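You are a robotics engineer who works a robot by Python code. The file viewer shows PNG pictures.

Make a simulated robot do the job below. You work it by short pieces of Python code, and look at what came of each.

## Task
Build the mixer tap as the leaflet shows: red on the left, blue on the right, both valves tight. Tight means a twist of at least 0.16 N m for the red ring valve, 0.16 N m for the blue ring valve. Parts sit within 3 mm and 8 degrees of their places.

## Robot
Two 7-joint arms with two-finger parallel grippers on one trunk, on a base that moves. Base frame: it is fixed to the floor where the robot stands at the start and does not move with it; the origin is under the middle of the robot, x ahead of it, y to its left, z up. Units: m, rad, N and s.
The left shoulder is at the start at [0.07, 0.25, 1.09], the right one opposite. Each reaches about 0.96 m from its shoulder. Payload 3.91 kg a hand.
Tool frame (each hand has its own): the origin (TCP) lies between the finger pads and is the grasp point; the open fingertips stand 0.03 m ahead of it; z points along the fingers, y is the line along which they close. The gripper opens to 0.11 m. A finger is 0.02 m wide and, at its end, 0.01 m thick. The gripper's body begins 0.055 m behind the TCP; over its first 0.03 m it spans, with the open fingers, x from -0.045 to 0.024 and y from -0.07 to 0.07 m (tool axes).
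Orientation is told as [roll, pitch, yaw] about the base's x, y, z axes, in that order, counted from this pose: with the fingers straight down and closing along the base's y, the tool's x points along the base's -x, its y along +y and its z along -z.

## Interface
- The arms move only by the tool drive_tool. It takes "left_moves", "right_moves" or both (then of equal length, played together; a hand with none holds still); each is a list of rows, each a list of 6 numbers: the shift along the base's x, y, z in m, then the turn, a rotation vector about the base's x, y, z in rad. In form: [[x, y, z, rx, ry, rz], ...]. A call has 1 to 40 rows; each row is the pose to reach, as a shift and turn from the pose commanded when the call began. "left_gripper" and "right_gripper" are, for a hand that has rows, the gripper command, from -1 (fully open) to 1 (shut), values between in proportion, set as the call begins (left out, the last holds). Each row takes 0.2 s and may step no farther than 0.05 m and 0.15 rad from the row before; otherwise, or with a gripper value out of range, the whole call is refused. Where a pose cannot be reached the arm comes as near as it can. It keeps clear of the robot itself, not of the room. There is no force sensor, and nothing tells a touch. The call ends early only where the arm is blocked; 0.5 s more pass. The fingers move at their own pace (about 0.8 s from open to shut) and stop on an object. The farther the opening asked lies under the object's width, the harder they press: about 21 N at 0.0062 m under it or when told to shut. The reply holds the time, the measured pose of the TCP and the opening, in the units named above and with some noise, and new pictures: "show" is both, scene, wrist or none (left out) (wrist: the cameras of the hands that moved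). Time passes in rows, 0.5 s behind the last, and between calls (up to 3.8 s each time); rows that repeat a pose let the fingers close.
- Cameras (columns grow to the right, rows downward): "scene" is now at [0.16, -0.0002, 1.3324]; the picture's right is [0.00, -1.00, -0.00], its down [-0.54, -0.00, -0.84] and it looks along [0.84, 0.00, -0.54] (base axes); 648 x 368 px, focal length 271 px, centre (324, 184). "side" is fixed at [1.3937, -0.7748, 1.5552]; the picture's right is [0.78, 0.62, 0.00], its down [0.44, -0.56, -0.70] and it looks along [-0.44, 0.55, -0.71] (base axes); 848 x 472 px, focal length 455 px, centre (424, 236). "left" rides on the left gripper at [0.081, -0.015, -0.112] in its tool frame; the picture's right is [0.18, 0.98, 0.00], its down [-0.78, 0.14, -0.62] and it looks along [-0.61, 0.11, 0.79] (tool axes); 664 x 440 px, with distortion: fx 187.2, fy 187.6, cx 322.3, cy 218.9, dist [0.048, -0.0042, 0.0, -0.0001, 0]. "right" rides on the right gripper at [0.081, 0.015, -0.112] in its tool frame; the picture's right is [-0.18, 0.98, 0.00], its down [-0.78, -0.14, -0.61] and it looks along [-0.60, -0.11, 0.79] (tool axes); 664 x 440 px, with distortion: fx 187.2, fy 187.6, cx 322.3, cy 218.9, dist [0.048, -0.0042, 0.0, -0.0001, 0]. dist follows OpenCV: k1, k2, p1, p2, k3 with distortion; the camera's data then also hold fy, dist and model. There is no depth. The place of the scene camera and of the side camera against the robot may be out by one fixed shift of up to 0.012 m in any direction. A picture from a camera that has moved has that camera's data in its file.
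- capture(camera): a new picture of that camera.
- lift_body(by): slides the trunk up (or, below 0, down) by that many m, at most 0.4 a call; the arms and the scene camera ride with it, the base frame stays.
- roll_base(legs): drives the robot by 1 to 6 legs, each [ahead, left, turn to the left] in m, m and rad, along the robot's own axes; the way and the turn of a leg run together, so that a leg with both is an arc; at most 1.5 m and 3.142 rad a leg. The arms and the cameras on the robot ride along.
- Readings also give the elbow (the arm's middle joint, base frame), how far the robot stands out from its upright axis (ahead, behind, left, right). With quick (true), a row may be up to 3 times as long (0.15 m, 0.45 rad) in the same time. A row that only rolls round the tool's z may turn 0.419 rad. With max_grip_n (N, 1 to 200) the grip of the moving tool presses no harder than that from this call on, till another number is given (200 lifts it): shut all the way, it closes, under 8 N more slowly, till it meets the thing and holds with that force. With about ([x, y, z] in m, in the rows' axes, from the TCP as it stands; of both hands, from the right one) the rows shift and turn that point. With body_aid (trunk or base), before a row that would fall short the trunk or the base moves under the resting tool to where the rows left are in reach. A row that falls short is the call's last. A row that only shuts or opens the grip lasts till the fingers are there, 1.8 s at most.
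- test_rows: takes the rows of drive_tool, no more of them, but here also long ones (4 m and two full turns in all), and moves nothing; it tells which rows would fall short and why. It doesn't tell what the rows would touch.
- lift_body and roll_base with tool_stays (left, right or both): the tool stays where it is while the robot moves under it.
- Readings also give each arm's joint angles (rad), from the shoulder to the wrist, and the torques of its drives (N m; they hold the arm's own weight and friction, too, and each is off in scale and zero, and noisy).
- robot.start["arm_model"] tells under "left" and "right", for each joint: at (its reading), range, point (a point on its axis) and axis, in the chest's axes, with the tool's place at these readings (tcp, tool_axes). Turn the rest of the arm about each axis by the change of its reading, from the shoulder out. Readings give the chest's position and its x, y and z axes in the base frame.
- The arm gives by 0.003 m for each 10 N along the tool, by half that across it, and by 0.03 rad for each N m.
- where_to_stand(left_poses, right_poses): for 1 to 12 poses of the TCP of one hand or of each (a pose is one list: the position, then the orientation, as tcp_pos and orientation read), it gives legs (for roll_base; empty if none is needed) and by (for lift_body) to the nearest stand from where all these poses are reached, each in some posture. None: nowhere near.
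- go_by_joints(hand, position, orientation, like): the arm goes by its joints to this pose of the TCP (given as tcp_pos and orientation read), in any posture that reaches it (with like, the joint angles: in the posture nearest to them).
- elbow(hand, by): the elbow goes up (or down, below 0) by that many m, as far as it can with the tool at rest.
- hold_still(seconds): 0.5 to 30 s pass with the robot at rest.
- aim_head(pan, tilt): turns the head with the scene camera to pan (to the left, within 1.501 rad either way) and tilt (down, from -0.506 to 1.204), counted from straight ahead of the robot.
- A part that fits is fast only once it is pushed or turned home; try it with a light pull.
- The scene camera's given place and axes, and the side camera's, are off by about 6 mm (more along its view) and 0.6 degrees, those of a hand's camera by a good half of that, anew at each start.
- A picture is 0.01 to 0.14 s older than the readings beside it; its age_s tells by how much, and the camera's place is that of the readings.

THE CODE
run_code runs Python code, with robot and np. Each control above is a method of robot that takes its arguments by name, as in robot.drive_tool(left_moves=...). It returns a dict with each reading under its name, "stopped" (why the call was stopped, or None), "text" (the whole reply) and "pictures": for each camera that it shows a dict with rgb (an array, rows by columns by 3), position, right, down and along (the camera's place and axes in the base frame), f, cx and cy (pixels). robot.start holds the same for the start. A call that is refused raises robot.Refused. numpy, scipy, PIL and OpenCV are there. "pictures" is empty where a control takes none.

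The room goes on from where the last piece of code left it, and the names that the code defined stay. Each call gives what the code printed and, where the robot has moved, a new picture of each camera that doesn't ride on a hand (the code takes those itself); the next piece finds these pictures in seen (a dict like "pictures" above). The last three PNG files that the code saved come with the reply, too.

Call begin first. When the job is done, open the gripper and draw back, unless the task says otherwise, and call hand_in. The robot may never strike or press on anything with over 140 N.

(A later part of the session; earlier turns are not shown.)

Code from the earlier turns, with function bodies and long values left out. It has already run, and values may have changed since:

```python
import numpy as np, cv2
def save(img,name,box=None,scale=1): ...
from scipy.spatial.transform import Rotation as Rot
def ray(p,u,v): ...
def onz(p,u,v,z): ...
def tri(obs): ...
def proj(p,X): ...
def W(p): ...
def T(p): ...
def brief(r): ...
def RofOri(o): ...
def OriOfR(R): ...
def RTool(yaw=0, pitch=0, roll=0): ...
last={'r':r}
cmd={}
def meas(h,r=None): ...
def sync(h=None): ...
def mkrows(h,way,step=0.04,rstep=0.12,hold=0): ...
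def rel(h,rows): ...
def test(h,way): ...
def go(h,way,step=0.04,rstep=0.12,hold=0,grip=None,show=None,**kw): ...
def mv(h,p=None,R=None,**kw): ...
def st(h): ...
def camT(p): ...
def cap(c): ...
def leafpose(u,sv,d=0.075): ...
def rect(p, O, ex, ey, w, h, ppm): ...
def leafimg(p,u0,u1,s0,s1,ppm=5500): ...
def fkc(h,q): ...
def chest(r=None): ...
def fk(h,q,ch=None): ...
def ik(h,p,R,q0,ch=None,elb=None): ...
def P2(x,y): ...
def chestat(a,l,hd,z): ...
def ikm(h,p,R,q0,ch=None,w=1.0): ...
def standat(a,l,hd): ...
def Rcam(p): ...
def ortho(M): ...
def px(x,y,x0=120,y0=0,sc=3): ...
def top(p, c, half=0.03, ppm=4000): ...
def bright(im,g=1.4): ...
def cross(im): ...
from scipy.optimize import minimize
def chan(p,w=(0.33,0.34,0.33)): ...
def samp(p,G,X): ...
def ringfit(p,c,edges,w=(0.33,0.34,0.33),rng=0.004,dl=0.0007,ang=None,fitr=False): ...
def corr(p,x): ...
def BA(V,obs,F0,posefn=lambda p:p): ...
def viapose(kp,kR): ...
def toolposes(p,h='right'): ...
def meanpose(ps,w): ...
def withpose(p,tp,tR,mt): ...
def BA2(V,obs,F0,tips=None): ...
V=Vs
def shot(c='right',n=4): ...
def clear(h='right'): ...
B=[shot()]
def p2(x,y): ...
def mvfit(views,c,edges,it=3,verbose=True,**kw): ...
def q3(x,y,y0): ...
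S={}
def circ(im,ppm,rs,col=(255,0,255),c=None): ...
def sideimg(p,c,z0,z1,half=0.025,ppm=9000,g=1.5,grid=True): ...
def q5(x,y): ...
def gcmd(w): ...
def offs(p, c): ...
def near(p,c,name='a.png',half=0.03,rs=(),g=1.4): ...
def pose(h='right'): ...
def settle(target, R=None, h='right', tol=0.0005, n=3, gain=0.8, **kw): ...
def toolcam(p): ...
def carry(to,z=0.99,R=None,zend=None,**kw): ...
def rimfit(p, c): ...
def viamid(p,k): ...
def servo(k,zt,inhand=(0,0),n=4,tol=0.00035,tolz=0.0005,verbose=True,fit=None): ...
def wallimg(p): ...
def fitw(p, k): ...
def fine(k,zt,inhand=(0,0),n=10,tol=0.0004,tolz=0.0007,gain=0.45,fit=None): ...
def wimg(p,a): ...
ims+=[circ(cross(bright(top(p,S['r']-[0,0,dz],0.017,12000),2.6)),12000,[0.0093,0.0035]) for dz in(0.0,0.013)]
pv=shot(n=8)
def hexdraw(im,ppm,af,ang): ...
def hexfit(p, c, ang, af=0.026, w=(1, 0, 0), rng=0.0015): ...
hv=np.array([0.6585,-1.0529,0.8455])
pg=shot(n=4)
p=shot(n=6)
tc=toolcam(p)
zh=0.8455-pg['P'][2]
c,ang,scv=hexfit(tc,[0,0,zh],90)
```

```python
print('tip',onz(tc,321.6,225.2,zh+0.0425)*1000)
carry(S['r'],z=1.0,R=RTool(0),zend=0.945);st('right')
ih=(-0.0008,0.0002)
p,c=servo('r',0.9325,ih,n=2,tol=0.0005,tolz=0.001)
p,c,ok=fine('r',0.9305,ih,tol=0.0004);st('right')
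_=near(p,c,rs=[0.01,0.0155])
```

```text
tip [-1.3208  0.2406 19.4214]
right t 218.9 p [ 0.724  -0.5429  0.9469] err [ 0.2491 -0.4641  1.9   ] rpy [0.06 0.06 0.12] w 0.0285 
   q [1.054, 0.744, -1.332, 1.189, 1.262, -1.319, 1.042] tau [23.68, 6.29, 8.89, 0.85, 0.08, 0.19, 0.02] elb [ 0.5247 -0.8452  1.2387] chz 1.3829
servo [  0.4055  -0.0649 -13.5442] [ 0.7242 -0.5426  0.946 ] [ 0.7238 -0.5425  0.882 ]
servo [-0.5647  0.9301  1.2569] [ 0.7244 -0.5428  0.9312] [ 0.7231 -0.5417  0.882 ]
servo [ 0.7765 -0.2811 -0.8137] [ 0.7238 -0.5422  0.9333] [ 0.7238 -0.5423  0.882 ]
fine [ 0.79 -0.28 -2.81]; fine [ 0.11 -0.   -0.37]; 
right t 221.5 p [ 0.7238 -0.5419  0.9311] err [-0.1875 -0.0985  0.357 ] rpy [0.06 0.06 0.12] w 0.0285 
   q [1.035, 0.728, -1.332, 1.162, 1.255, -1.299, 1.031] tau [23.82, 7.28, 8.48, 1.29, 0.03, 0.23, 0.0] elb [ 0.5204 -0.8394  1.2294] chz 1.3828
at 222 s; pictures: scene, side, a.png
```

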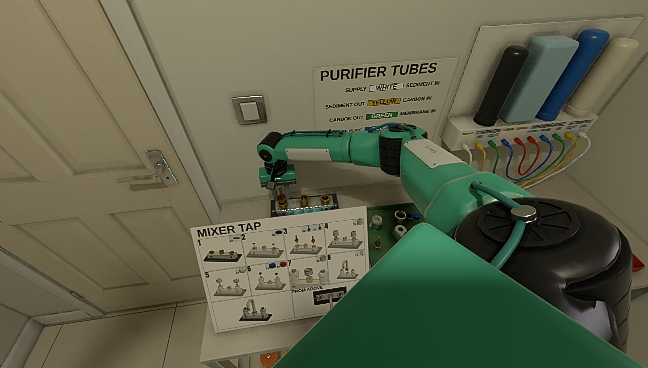

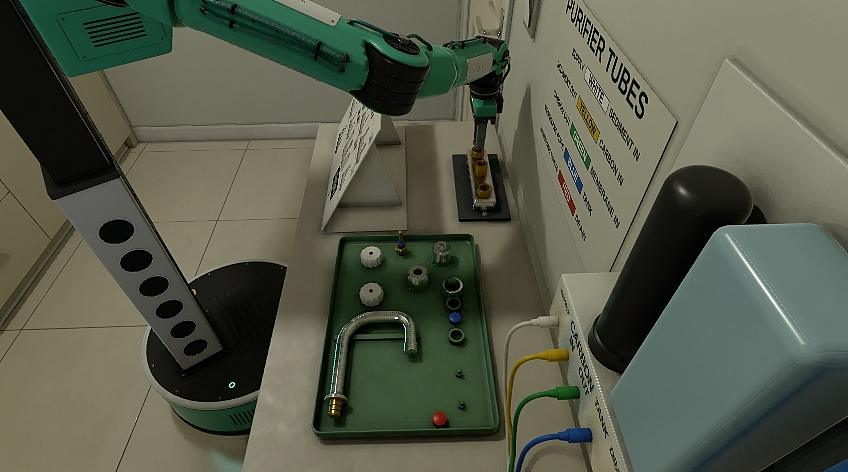

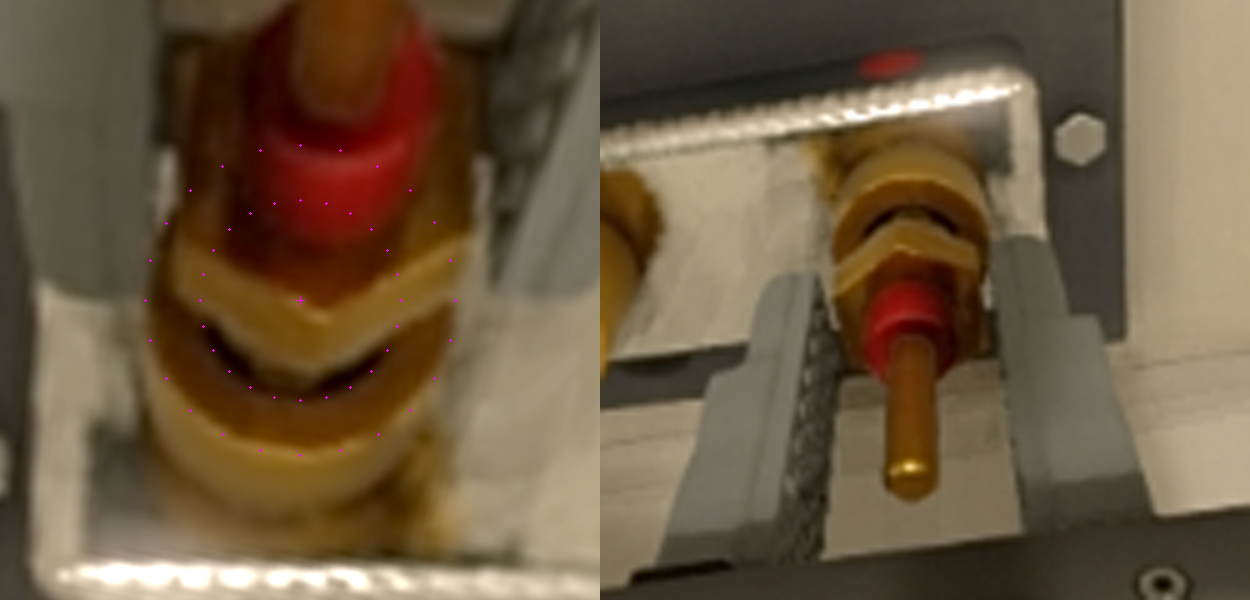

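```python
def tau(h='right'): return np.array(last['r'][h+'_joint torques'])
def force(t0,h='right'):
    p,R,pts,axs=fk(h,last['r'][h+'_joint angles'])
    J=np.cross(axs,p-pts);w=1/np.array([0.4,0.4,0.25,0.25,0.06,0.08,1e3])
    return -np.linalg.lstsq(J*w[:,None],(tau(h)-t0)*w,rcond=None)[0]
def zfused(h='right'):
    ps=cap(h);ps['tp'],ps['tR']=meas(h);ps['cp'],ps['cR']=cmd[h]
    return meanpose(toolposes(ps,h),[0.8,1,0])[0]
def descend(zmin,dz=0.0015,stop=0.0018,fstop=99,h='right',t0=None):
    t0=tau(h) if t0 is None else t0
    while cmd[h][0][2]>zmin+1e-6:
        z=max(zmin,cmd[h][0][2]-dz);r=mv(h,[*cmd[h][0][:2],z],hold=1)
        P=zfused(h);e=P-cmd[h][0];f=force(t0,h)
        print('z %.4f P'%z,P,'err',(e*1000).round(1),'F',f.round(1),'t7',tau(h)[6])
        if e[2]>stop or f[2]>fstop or r['stopped']:return False
    return True
T0=tau()
descend(0.913)
p=shot(n=6);c=viamid(p,'r');print(offs(p,c));_=near(p,c,rs=[0.01,0.0155])
```

```text
z 0.9292 P [ 0.7239 -0.5422  0.9302] err [-0.  -0.4  1. ] F [-0.3 -0.3  0.5] t7 0.05
z 0.9277 P [ 0.7238 -0.5415  0.9271] err [-0.1  0.3 -0.7] F [-0.1  0.2  0.5] t7 0.05
z 0.9262 P [ 0.724  -0.5419  0.9256] err [ 0.  -0.1 -0.6] F [-0.4 -0.1  0.4] t7 0.04
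z 0.9247 P [ 0.7249 -0.5427  0.924 ] err [ 0.9 -0.9 -0.7] F [-0.3 -0.1  0.3] t7 0.01
z 0.9232 P [ 0.7245 -0.5412  0.9231] err [ 0.5  0.5 -0.1] F [-0.3 -0.1  0.6] t7 0.04
z 0.9217 P [ 0.7235 -0.5419  0.9213] err [-0.4 -0.1 -0.5] F [-1.6  0.2  1.1] t7 -0.01
z 0.9202 P [ 0.7235 -0.5419  0.9213] err [-0.5 -0.1  1. ] F [-0.7 -1.4  3.2] t7 -0.01
z 0.9187 P [ 0.7235 -0.5418  0.9213] err [-0.4 -0.1  2.5] F [-1.8 -1.6  8.3] t7 0.0
[ -1.3809   0.8009 -38.5048]
at 226 s; pictures: scene, side, a.png
```

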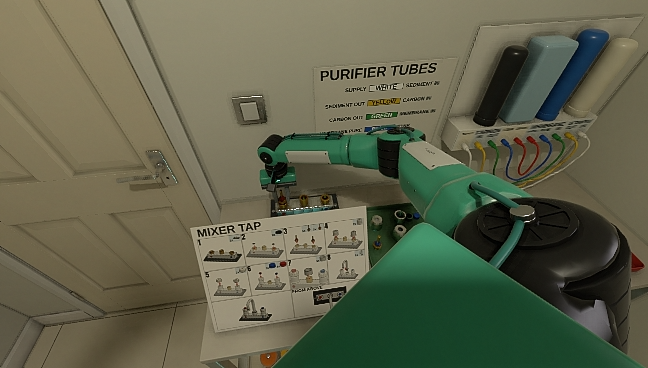

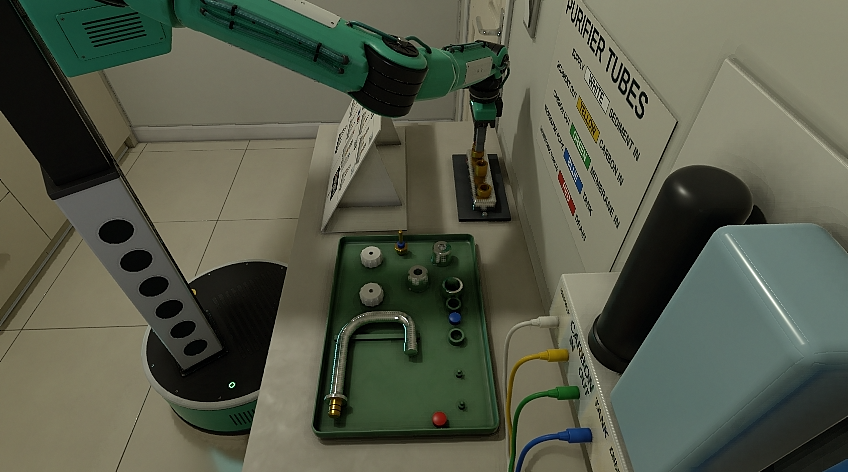

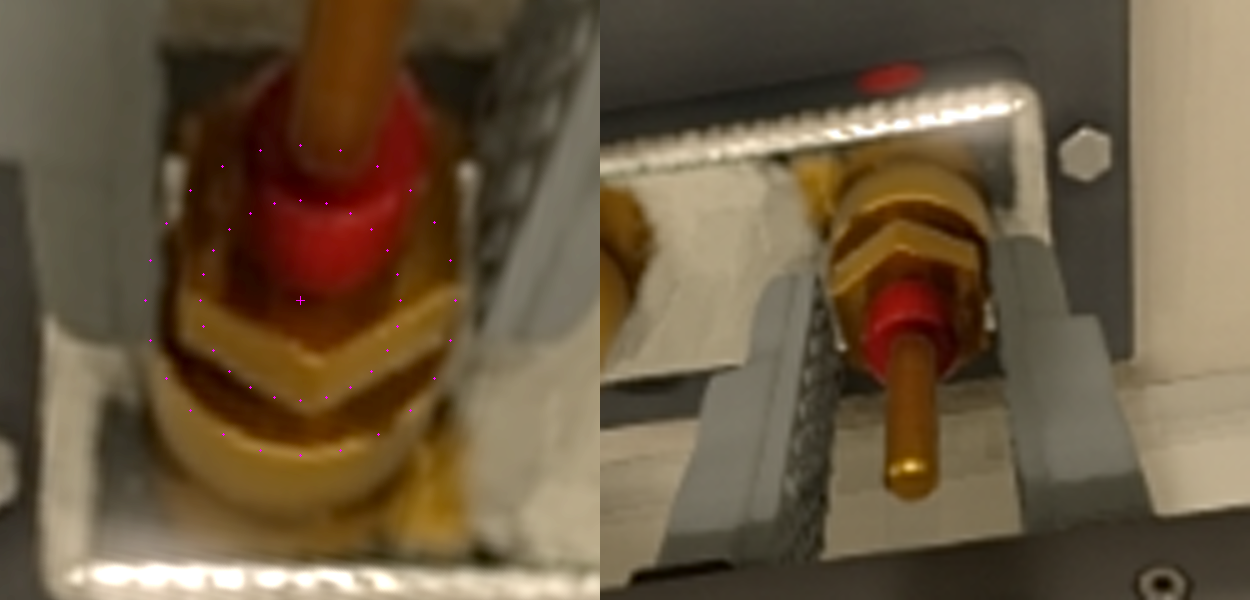

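```python
def Rz(d): return Rot.from_euler('z',np.radians(d)).as_matrix()
def yawof(R): return float(np.degrees(OriOfR(R))[2])
def t7avg(n=3):
    v=[tau()[6]]
    for i in range(n-1):
        r=robot.hold_still(seconds=0.5);last['r']=r;v.append(tau()[6])
    return float(np.mean(v))
def turn(axis,ih,y1,dy=15,pre=0.001,t7stop=0.2,T0=None,navg=1,lead=0.0):
    y=yawof(cmd['right'][1]);log=[]
    while y>y1+0.01:
        y=max(y1,y-dy);zP=zfused()[2];zc=0.5*(cmd['right'][0][2]+zP-pre)-lead
        pos=np.r_[axis[:2],zc]-Rz(y)@np.r_[ih,0]
        r=mv('right',pos,RTool(y),hold=1,rstep=0.14)
        P=zfused();t=t7avg(navg);ym=yawof(meas('right')[1])
        print('yaw %.0f meas %.1f'%(y,ym),'P',P,'zc %.4f'%zc,'F',force(T0).round(1),'t7 %.2f'%t,'w',r['right_gripper_width'])
        if abs(t)>t7stop or r['stopped']:return False
    return True
ih=np.array([-0.0008,0.0002]);AX=cmd['right'][0][:2]+ih
mv('right',[*cmd['right'][0][:2],0.9200],hold=1)
turn(AX,ih,-90,T0=T0)
p=shot(n=6);_=near(p,[*AX,p['P'][2]+zh],rs=[0.0143])
```

```text
yaw -15 meas -14.7 P [ 0.7237 -0.5422  0.9213] zc 0.9201 F [-0.1  0.   3.4] t7 0.05 w 0.0285
yaw -30 meas -29.7 P [ 0.7236 -0.5423  0.9206] zc 0.9202 F [0.4 1.  3.2] t7 0.01 w 0.0285
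yaw -45 meas -44.7 P [ 0.7232 -0.5424  0.9213] zc 0.9199 F [0.6 1.1 3.2] t7 0.05 w 0.0285
yaw -60 meas -59.9 P [ 0.7237 -0.5419  0.9213] zc 0.9201 F [1.1 0.7 3.7] t7 0.07 w 0.0285
yaw -75 meas -74.9 P [ 0.7231 -0.5417  0.9207] zc 0.9202 F [1.6 1.1 3.6] t7 0.07 w 0.0285
yaw -90 meas -89.8 P [ 0.7235 -0.5416  0.9205] zc 0.9199 F [1.7 0.7 4.4] t7 0.02 w 0.0285
at 231 s; pictures: scene, side, a.png
```

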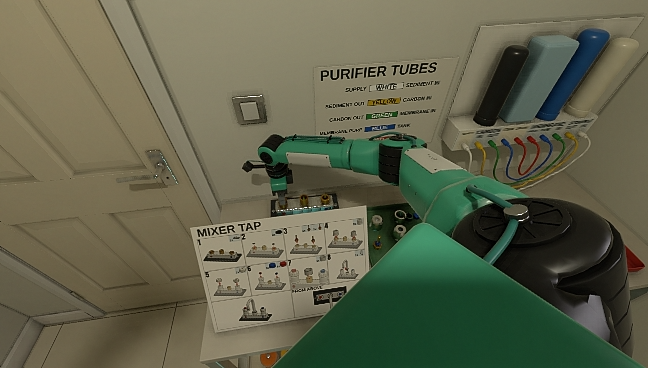

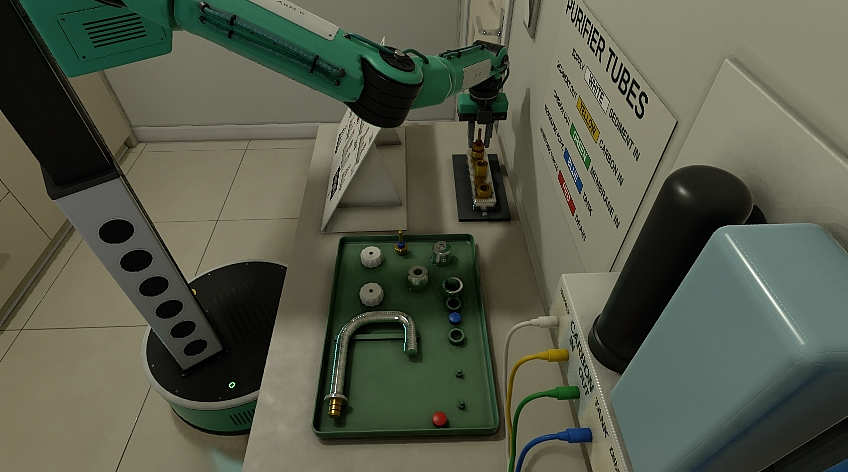

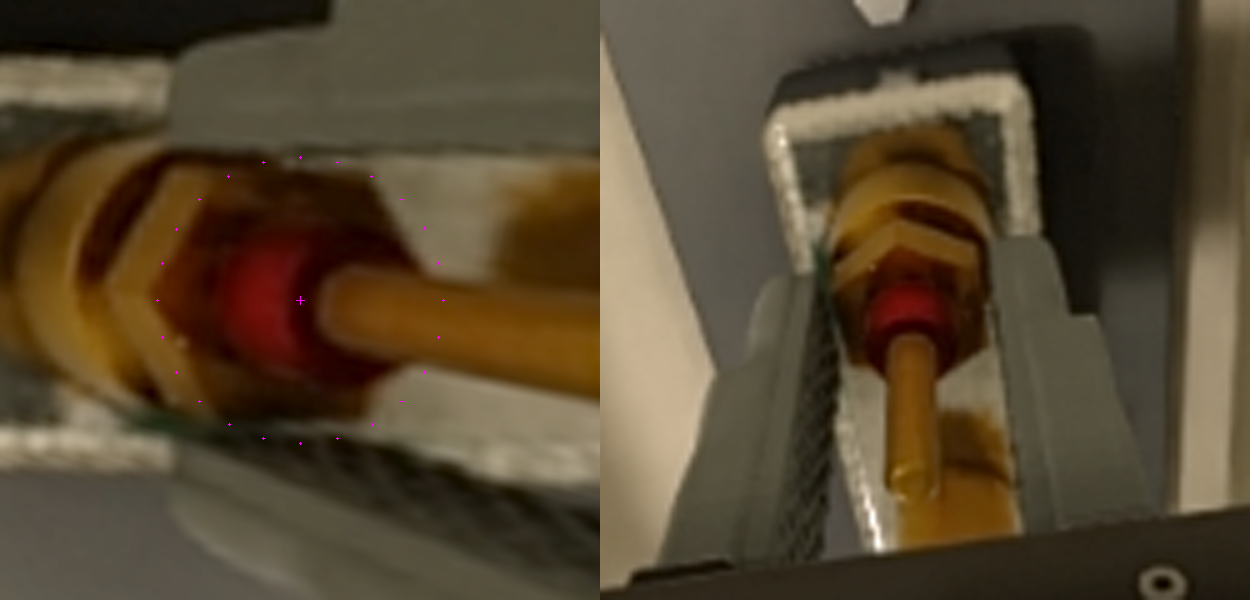

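```python
c0=cmd['right'][0].copy()
for z in(0.9215,0.923):
    mv('right',[*c0[:2],z],hold=2);print(z,zfused(),force(T0).round(1))
mv('right',[*c0[:2],0.9205],hold=2);print(zfused(),force(T0).round(1))
```

```text
0.9215 [ 0.7235 -0.5416  0.9205] [2.  1.2 1.7]
0.923 [ 0.7235 -0.5416  0.9205] [ 1.4  2.1 -3.9]
[ 0.7235 -0.5416  0.9205] [ 2.9  1.5 -0.7]
at 233 s; pictures: scene, side
```

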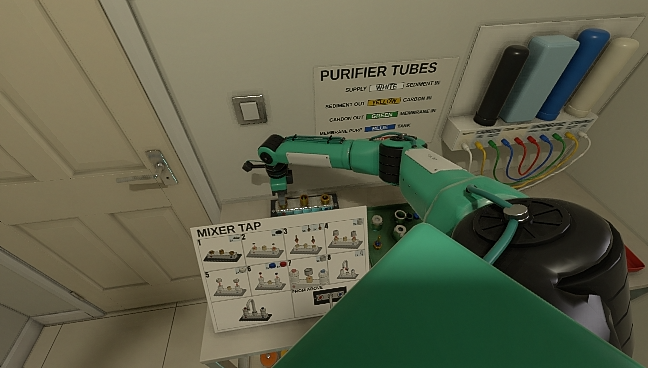

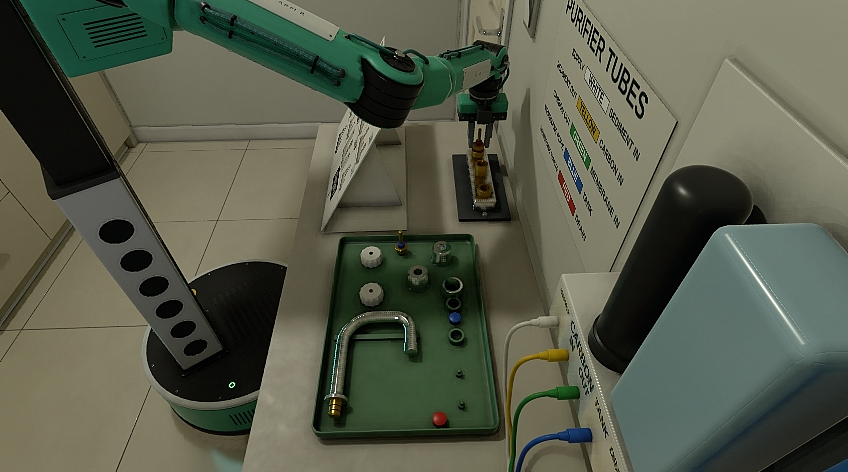

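```python
def regrip(axis,y=90,z=None,w=0.042):
    z=zfused()[2] if z is None else z
    mv('right',[*cmd['right'][0][:2],z],grip=gcmd(w),hold=3)
    y0=yawof(cmd['right'][1])
    go('right',[([*axis[:2],z],RTool((y+y0)/2)),(None,RTool(y))],rstep=0.14,hold=2)
    t0=tau();P=zfused();print('open at',P,'t7',t0[6])
    mv('right',grip=1,hold=5,max_grip_n=200)
    print('gripped',zfused(),last['r']['right_gripper_width'],force(t0).round(1))
    return t0
AX=np.array([0.7234,-0.5418])
T0=regrip(AX)
turn(AX,np.zeros(2),-90,T0=T0,pre=0.0005,lead=0.0001)
p=shot(n=6);_=near(p,[*AX,p['P'][2]+zh],rs=[0.0143])
```

```text
open at [ 0.7237 -0.5419  0.9209] t7 0.05
gripped [ 0.7236 -0.5423  0.921 ] 0.0284 [ 0.8  1.5 -0.1]
yaw 75 meas 75.2 P [ 0.7237 -0.5422  0.9215] zc 0.9204 F [ 0.5  2.1 -0.2] t7 0.07 w 0.0284
yaw 60 meas 60.1 P [ 0.7236 -0.5429  0.9213] zc 0.9206 F [0.7 1.7 0.1] t7 0.02 w 0.0284
yaw 45 meas 44.9 P [ 0.7237 -0.5423  0.921 ] zc 0.9206 F [ 1.6  2.  -0.6] t7 -0.02 w 0.0284
yaw 30 meas 29.9 P [ 0.7241 -0.5422  0.9215] zc 0.9205 F [ 0.7  1.7 -0.1] t7 0.03 w 0.0284
yaw 15 meas 15.2 P [ 0.724  -0.5421  0.921 ] zc 0.9206 F [ 1.   2.  -2.3] t7 0.03 w 0.0284
yaw -0 meas 0.2 P [ 0.7237 -0.5423  0.9205] zc 0.9205 F [-0.4 -1.  -2.9] t7 0.00 w 0.0284
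yaw -15 meas -14.9 P [ 0.7238 -0.5423  0.9208] zc 0.9201 F [-0.9 -2.2 -3. ] t7 0.00 w 0.0284
yaw -30 meas -30.0 P [ 0.7242 -0.5425  0.9207] zc 0.9201 F [-0.8 -2.2 -3.2] t7 0.03 w 0.0284
yaw -45 meas -44.7 P [ 0.7242 -0.5426  0.92  ] zc 0.9200 F [-1.4 -2.5 -2.7] t7 0.04 w 0.0284
yaw -60 meas -59.8 P [ 0.7246 -0.5423  0.9199] zc 0.9197 F [-0.8 -2.6 -3.2] t7 0.05 w 0.0284
yaw -75 meas -74.6 P [ 0.7239 -0.5432  0.9206] zc 0.9195 F [-1.2 -2.6 -3.4] t7 0.04 w 0.0284
yaw -90 meas -89.9 P [ 0.7248 -0.5426  0.9201] zc 0.9197 F [-0.6 -2.3 -3.1] t7 0.03 w 0.0284
at 250 s; pictures: scene, side, a.png
```

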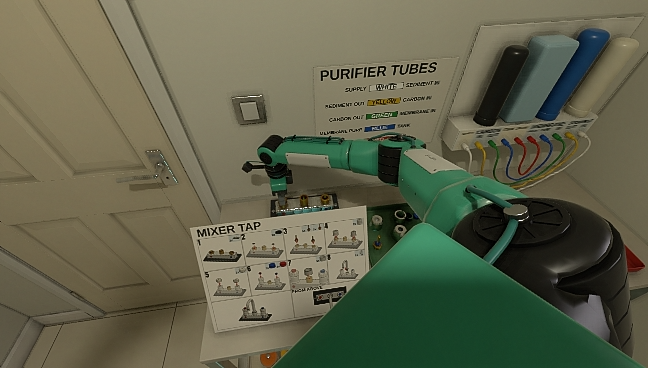

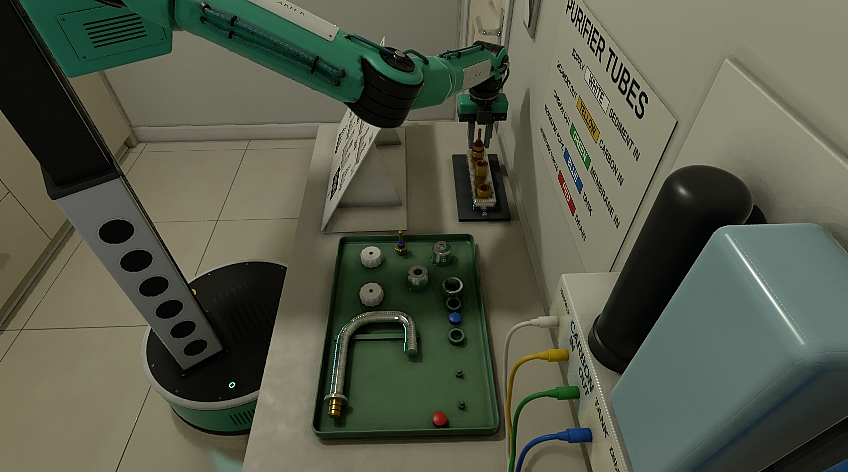

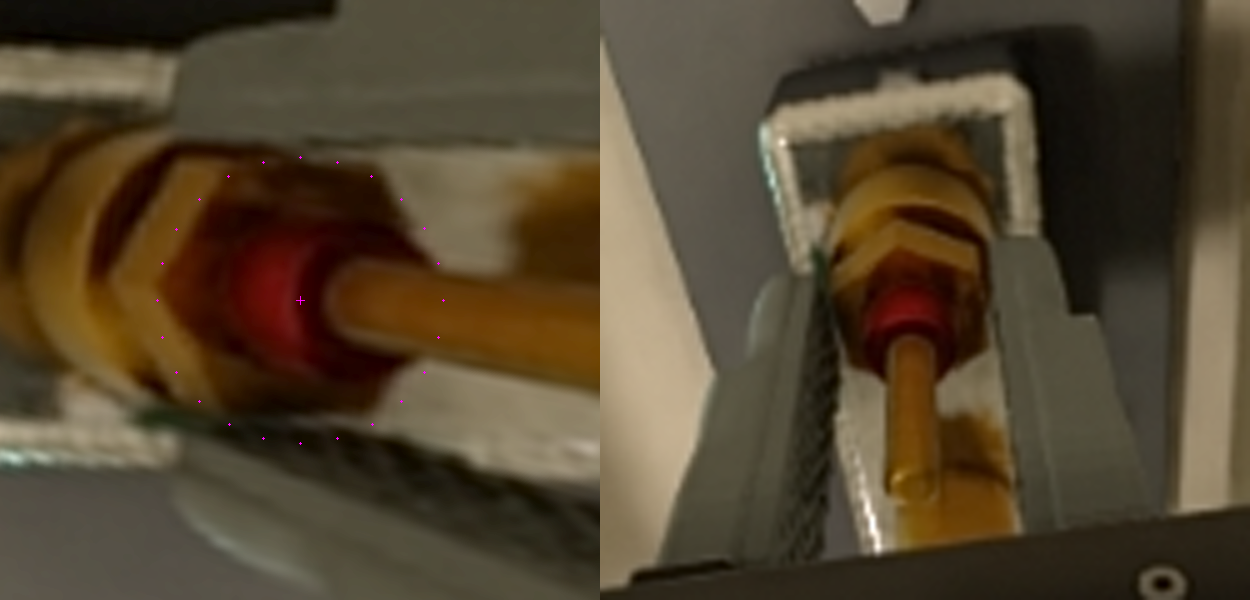

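```python
def turn(axis,ih,y1,dy=15,pitch=0.0018,t7stop=0.13,T0=None,pre=0.0003):
    y=yawof(cmd['right'][1]);log=[];ok=True
    while y>y1+0.01:
        yn=max(y1,y-dy);zP=zfused()[2];zc=0.75*cmd['right'][0][2]+0.25*(zP-pre)-pitch*(y-yn)/360;y=yn
        pos=np.r_[axis[:2],zc]-Rz(y)@np.r_[ih,0]
        r=mv('right',pos,RTool(y),hold=1,rstep=0.14)
        P=zfused();t=tau()[6]
        if abs(t)>t7stop:t=t7avg(3)
        log.append((round(y),round(P[2]*1000,1),round(t,2)))
        if abs(t)>t7stop or r['stopped']:ok=False;break
    print(' '.join('%d:%.1f/%.2f'%l for l in log),'F',force(T0).round(1),'P',P)
    return ok
AX=np.array([0.7239,-0.5423])
for k in range(4):
    T0=regrip(AX,z=zfused()[2]-0.0003)
    if not turn(AX,np.zeros(2),-90,T0=T0):break
p=shot(n=6);_=near(p,[*AX,p['P'][2]+zh],rs=[0.0143])
```

```text
open at [ 0.7248 -0.5421  0.9201] t7 0.08
gripped [ 0.7247 -0.5422  0.9202] 0.0286 [-1.7 -2.6  1.1]
75:920.9/0.03 60:920.3/0.08 45:920.3/0.06 30:920.5/0.03 15:920.1/0.01 0:920.3/0.07 -15:920.7/0.05 -30:920.4/0.03 -45:919.4/0.04 -60:920.2/-0.02 -75:920.2/0.05 -90:920.2/0.02 F [1.2 1.4 0.6] P [ 0.7241 -0.5421  0.9202]
open at [ 0.7251 -0.5428  0.9205] t7 0.05
gripped [ 0.7247 -0.5432  0.9203] 0.0285 [-1.4  0.5 -0. ]
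75:919.7/0.01 60:920.4/0.03 45:919.9/0.06 30:919.7/0.02 15:920.1/0.01 0:919.7/0.05 -15:919.8/0.06 -30:919.3/0.08 -45:919.1/0.02 -60:919.3/0.09 -75:918.9/0.05 -90:918.7/0.00 F [ 0.6  3.4 -1. ] P [ 0.7235 -0.5423  0.9187]
open at [ 0.7237 -0.5424  0.9185] t7 0.08
gripped [ 0.7239 -0.5426  0.9186] 0.0283 [-0.1  1.9  0.1]
75:919.4/-0.01 60:919.0/0.04 45:918.7/0.04 30:919.2/0.00 15:918.8/0.02 0:918.1/0.06 -15:918.3/0.02 -30:918.8/0.03 -45:918.8/0.05 -60:917.8/0.02 -75:917.9/0.05 -90:917.5/0.05 F [-2.5  1.4 -3.2] P [ 0.7241 -0.5422  0.9175]
open at [ 0.7244 -0.5426  0.9178] t7 0.07
gripped [ 0.7241 -0.5428  0.9179] 0.0286 [-0.5  0.9  1.4]
75:917.7/0.03 60:917.8/0.02 45:917.6/0.09 30:917.2/0.02 15:917.2/0.02 0:916.5/0.03 -15:916.8/0.03 -30:917.3/0.00 -45:917.2/0.05 -60:917.1/0.05 -75:916.9/0.02 -90:916.8/-0.02 F [-1.5  1.1  0.7] P [ 0.7234 -0.5411  0.9168]
at 321 s; pictures: scene, side, a.png
```

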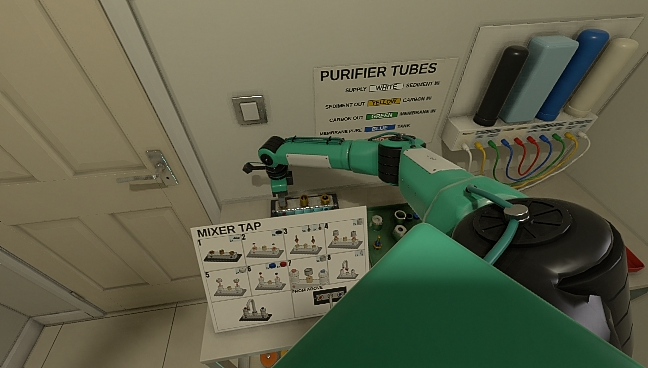

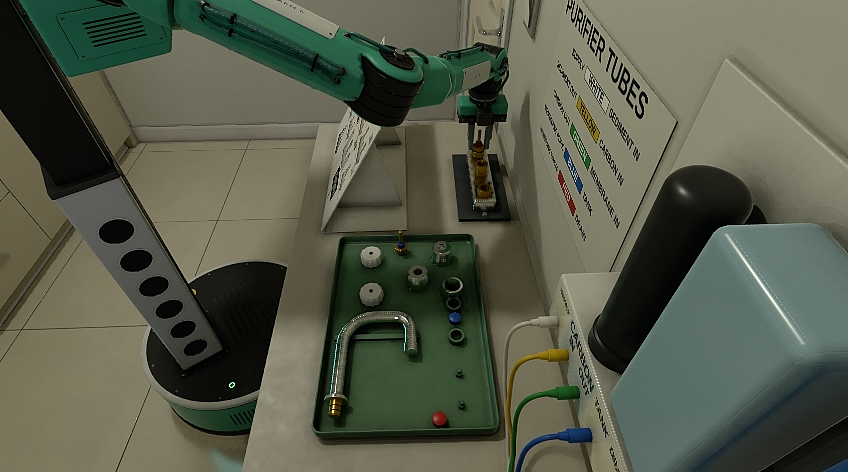

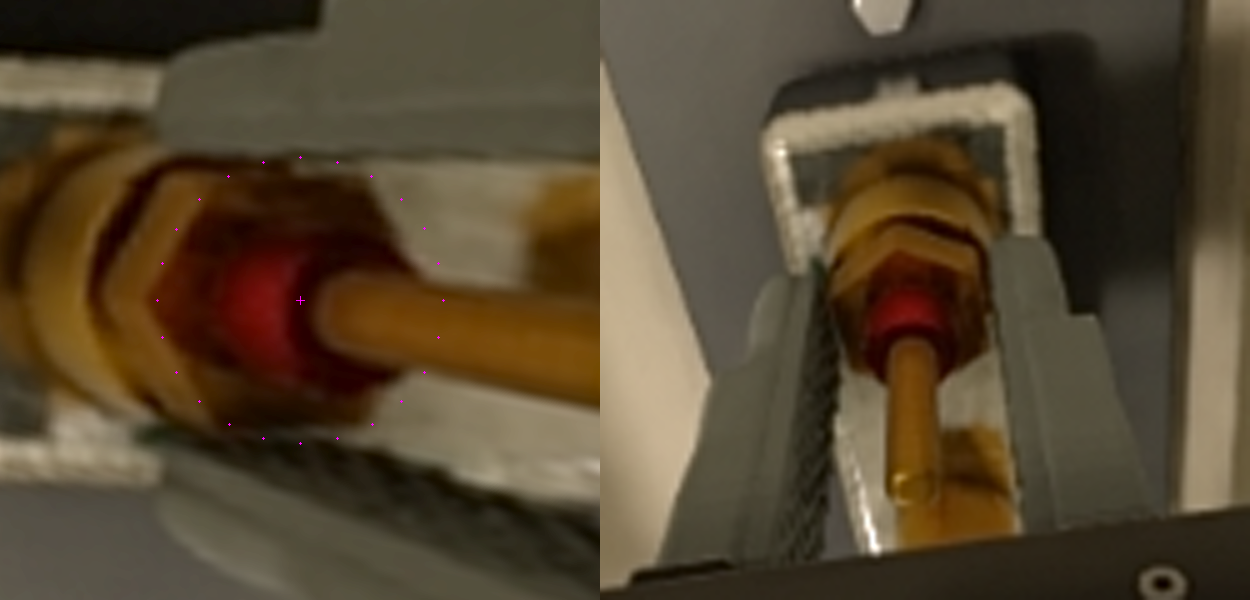

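```python
for k in range(3):
    T0=regrip(AX,z=max(0.916,zfused()[2]-0.0002))
    if not turn(AX,np.zeros(2),-90,T0=T0,pitch=0.0015):break
st('right')
p=shot(n=6);_=near(p,[*AX,p['P'][2]+zh],rs=[0.0143])
```

```text
open at [ 0.7241 -0.5413  0.917 ] t7 0.06
gripped [ 0.7241 -0.5416  0.917 ] 0.0284 [0.6 0.8 0.9]
75:916.7/0.05 60:916.3/0.03 45:915.9/0.04 30:915.9/0.01 15:915.9/0.01 0:915.6/0.04 -15:916.1/0.06 -30:915.8/-0.01 -45:915.5/0.05 -60:915.9/0.04 -75:915.5/0.02 -90:916.4/-0.02 F [1.5 1.6 0.8] P [ 0.7235 -0.5421  0.9164]
open at [ 0.7228 -0.5429  0.9164] t7 0.06
gripped [ 0.7234 -0.543   0.9162] 0.0283 [ 1.9  2.1 -2.7]
75:915.9/0.03 60:916.1/0.06 45:915.8/0.06 30:916.1/0.11 15:915.8/0.00 0:915.7/0.05 -15:915.8/0.08 -30:915.6/0.05 -45:915.5/0.07 -60:915.7/0.09 -75:915.4/0.04 -90:915.2/0.04 F [ 0.3  1.9 -0.7] P [ 0.724  -0.5416  0.9152]
open at [ 0.7251 -0.543   0.9165] t7 0.07
gripped [ 0.7251 -0.5432  0.9165] 0.0284 [0.3 0.8 1.4]
75:916.8/0.07 60:916.6/0.05 45:916.7/0.06 30:916.1/0.01 15:915.8/0.21 F [-2.9 -1.9  0.7] P [ 0.724  -0.543   0.9158]
right t 367.9 p [ 0.7235 -0.543   0.9158] err [-0.387  -0.6786 -0.1375] rpy [-0.06  0.23 15.13] w 0.0284 
   q [1.047, 0.714, -1.384, 1.129, 1.281, -1.26, 0.764] tau [25.42, 7.19, 8.71, 0.45, -0.23, 0.71, 0.19] elb [ 0.5238 -0.8322  1.2308] chz 1.3823
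at 368 s; pictures: scene, side, a.png
```

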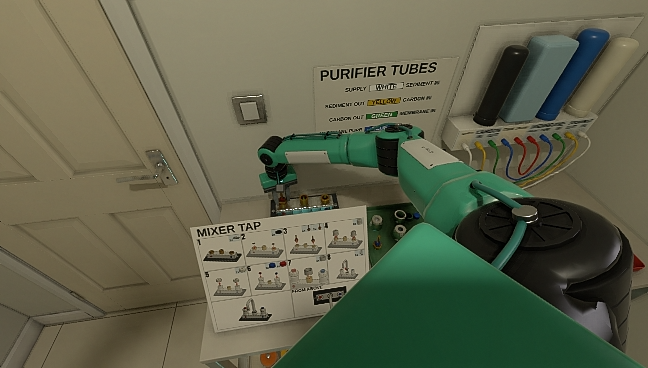

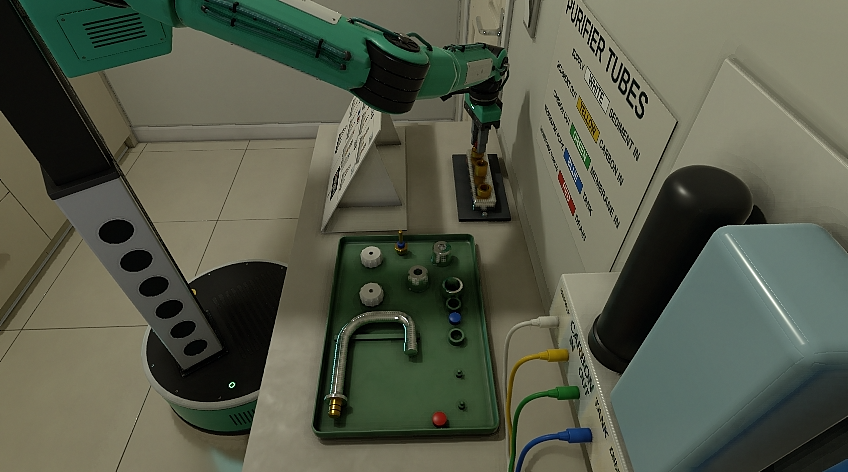

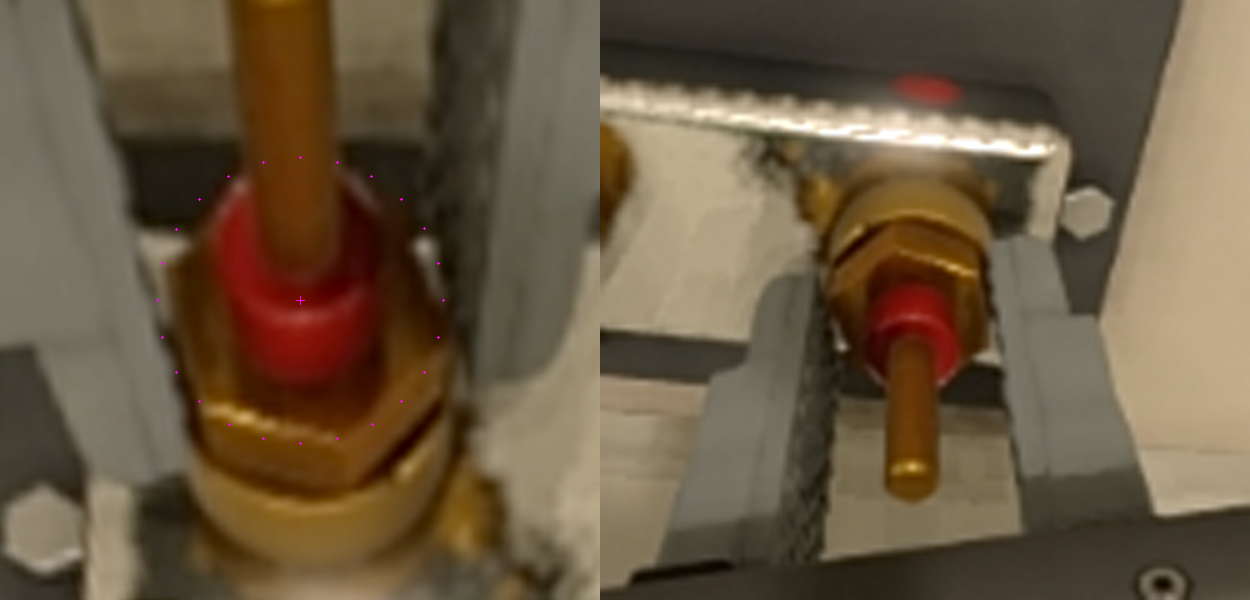

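```python
def hexang(p):
    tc=toolcam(p);return bright(top(tc,[0,0,zh],0.02,8000),1.6)
def tighten(goal=0.31,dy=2.5,nmax=8):
    ims=[hexang(shot(n=4))]
    for i in range(nmax):
        y=yawof(cmd['right'][1])-dy
        r=mv('right',None,RTool(y),hold=1);t=t7avg(5)
        print('yaw %.1f meas %.2f t7 %.3f w %.4f'%(y,yawof(meas('right')[1]),t,r['right_gripper_width']),tau())
        ims.append(hexang(shot(n=4)))
        if t>goal:break
    save(np.hstack(ims[:1]+ims[1:][-4:]),'a.png')
print(t7avg(6))
tighten(nmax=4)
```

```text
0.19333333333333336
yaw 12.5 meas 12.79 t7 0.168 w 0.0284 [24.53  8.59  8.17 -0.43 -0.41  0.2   0.15]
yaw 10.0 meas 10.26 t7 0.188 w 0.0281 [22.96  7.61  7.54  0.37  0.02 -0.15  0.15]
yaw 7.5 meas 8.03 t7 0.164 w 0.0280 [24.09  7.86  7.77  0.07 -0.22  0.13  0.12]
yaw 5.0 meas 5.57 t7 0.130 w 0.0279 [23.05  7.28  7.33  0.47  0.06 -0.2   0.12]
at 381 s; pictures: scene, side, a.png
```

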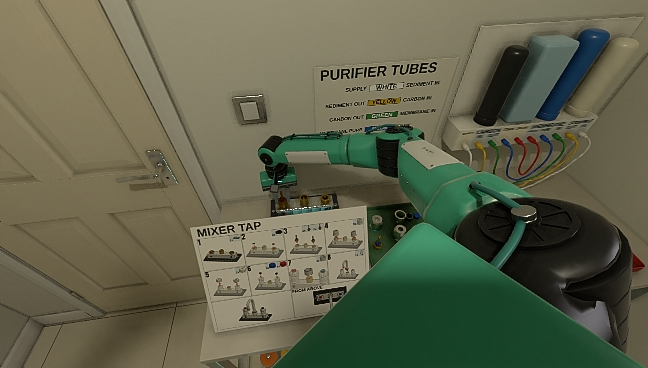

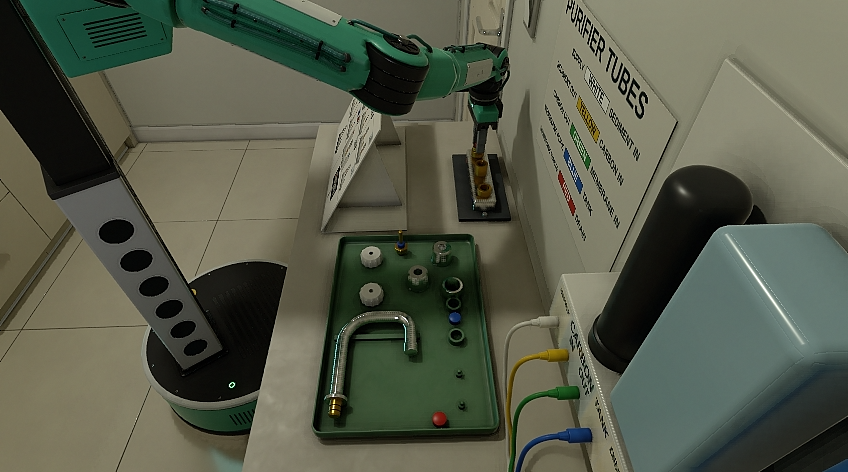

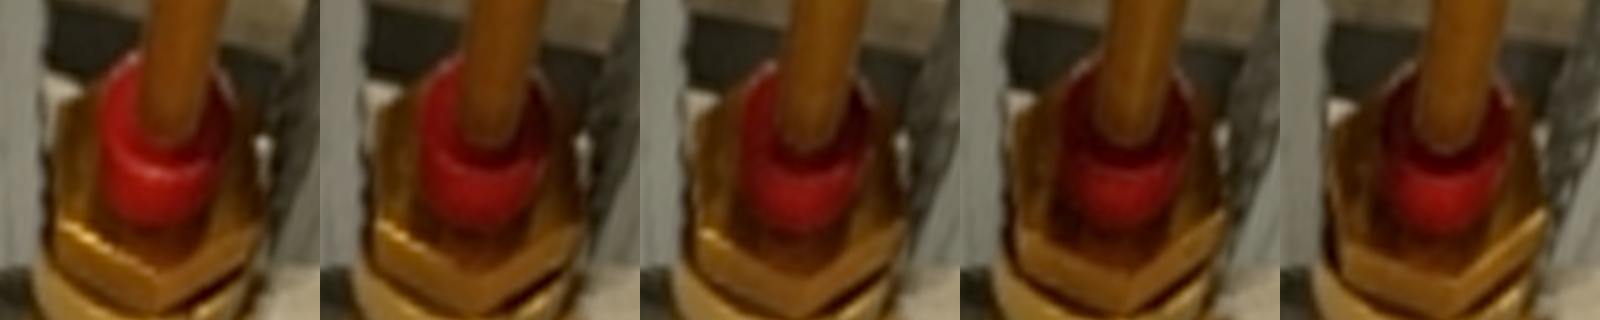

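```python
T0=regrip(AX,y=46,z=0.9155)
print(t7avg(6));st('right')
p=shot(n=6);_=near(toolcam(p),[0,0,zh],rs=[0.0143])
```

```text
open at [ 0.7242 -0.5429  0.9155] t7 0.07
gripped [ 0.7235 -0.5424  0.9167] 0.0252 [-0.4  1.8  1.5]
-0.02
right t 388.2 p [ 0.7227 -0.5422  0.9169] err [-1.1585  0.1119  1.4   ] rpy [ 0.17 -0.06 45.96] w 0.0252 
   q [1.059, 0.723, -1.41, 1.136, 1.299, -1.243, 0.23] tau [22.41, 7.9, 7.11, -0.17, -0.24, -0.22, -0.02] elb [ 0.525 -0.834  1.232] chz 1.3813
at 388 s; pictures: scene, side, a.png
```

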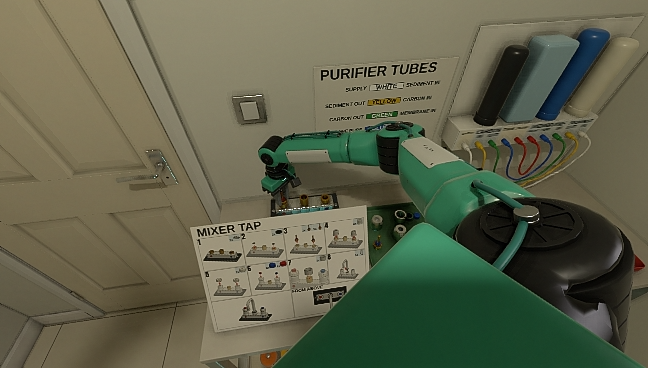

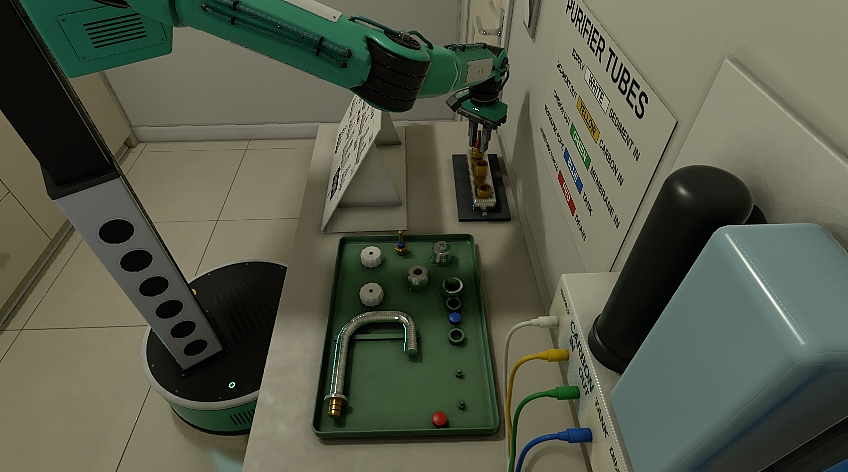

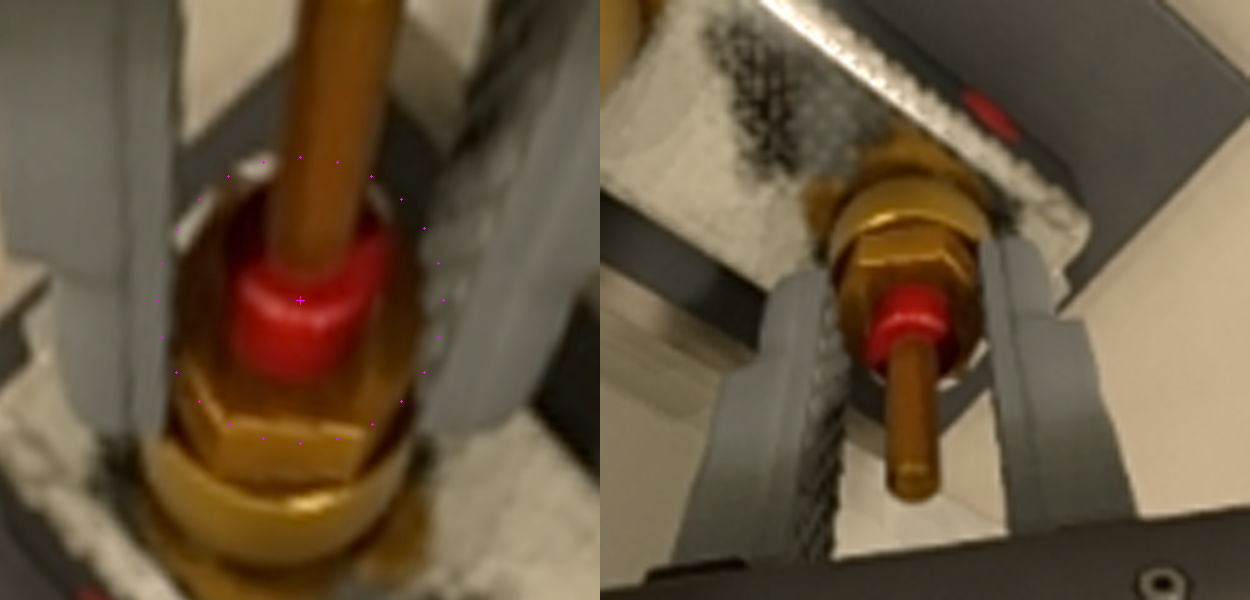

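```python
tighten(goal=0.30,dy=1.2,nmax=7)
```

```text
yaw 44.8 meas 45.16 t7 0.134 w 0.0248 [23.19  7.19  7.72  0.21 -0.01 -0.04  0.1 ]
yaw 43.6 meas 44.18 t7 0.206 w 0.0247 [24.5   8.54  8.18 -0.68 -0.37  0.22  0.21]
yaw 42.4 meas 43.15 t7 0.236 w 0.0247 [24.22  8.31  8.   -0.59 -0.36  0.13  0.21]
yaw 41.2 meas 41.55 t7 0.246 w 0.0247 [24.48  8.35  8.11 -0.86 -0.4   0.15  0.23]
yaw 40.0 meas 40.52 t7 0.238 w 0.0247 [24.37  8.29  8.16 -0.68 -0.41  0.14  0.21]
yaw 38.8 meas 39.43 t7 0.262 w 0.0247 [24.59  8.67  8.15 -0.71 -0.53  0.17  0.26]
yaw 37.6 meas 38.17 t7 0.244 w 0.0247 [25.16  7.33  8.56 -0.29 -0.38  0.59  0.23]
at 406 s; pictures: scene, side, a.png
```

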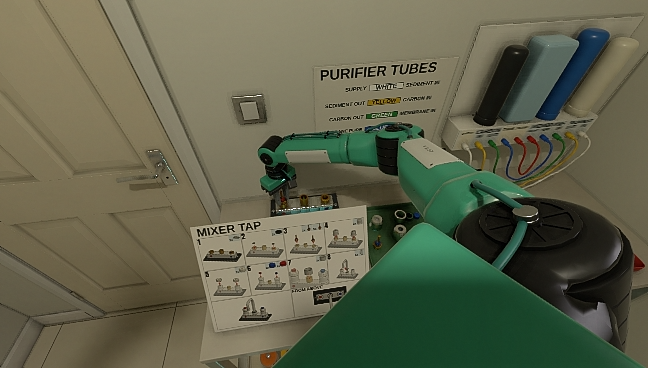

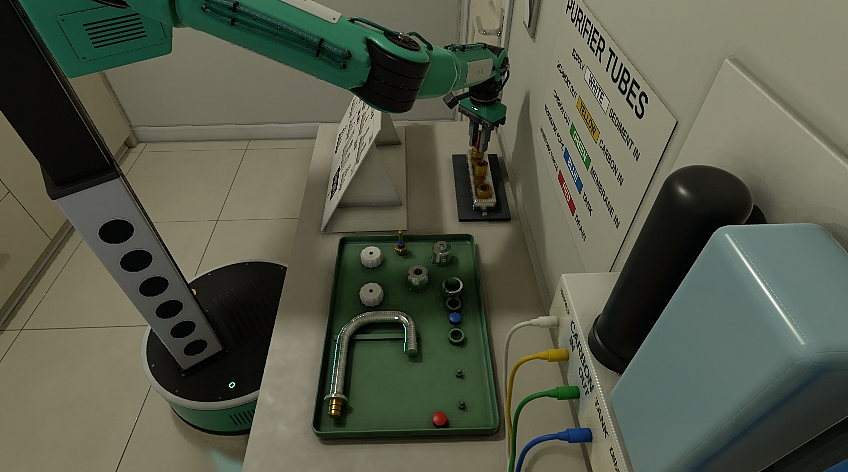

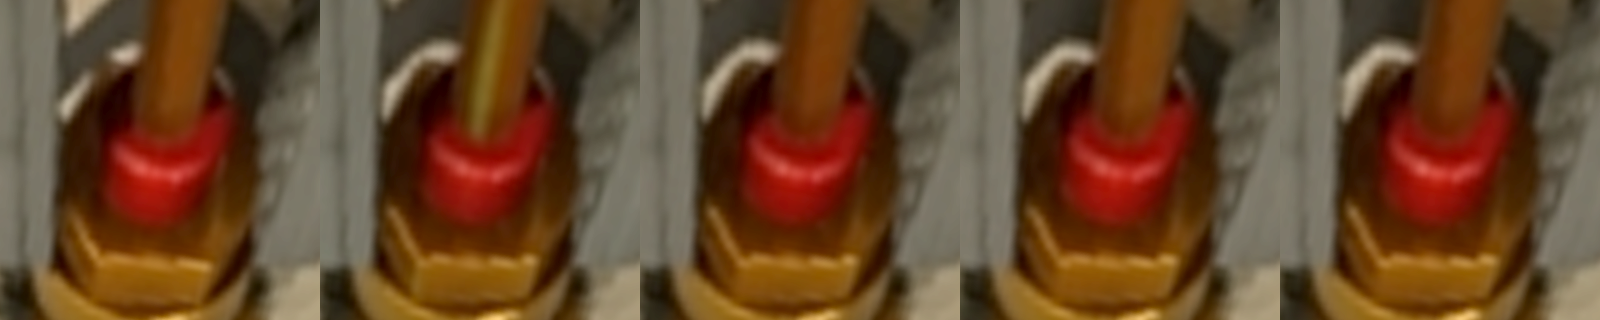

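```python
tighten(goal=0.33,dy=3,nmax=6)
```

```text
yaw 34.6 meas 35.19 t7 0.328 w 0.0247 [25.47  7.53  8.59 -0.4  -0.42  0.62  0.35]
yaw 31.6 meas 32.32 t7 0.324 w 0.0247 [25.11  6.97  8.53 -0.4  -0.24  0.56  0.36]
yaw 28.6 meas 29.29 t7 0.314 w 0.0248 [25.    7.49  8.36 -0.23 -0.38  0.61  0.31]
yaw 25.6 meas 26.65 t7 0.520 w 0.0255 [25.2   6.94  8.69 -0.04 -0.12  0.65  0.48]
at 416 s; pictures: scene, side, a.png
```

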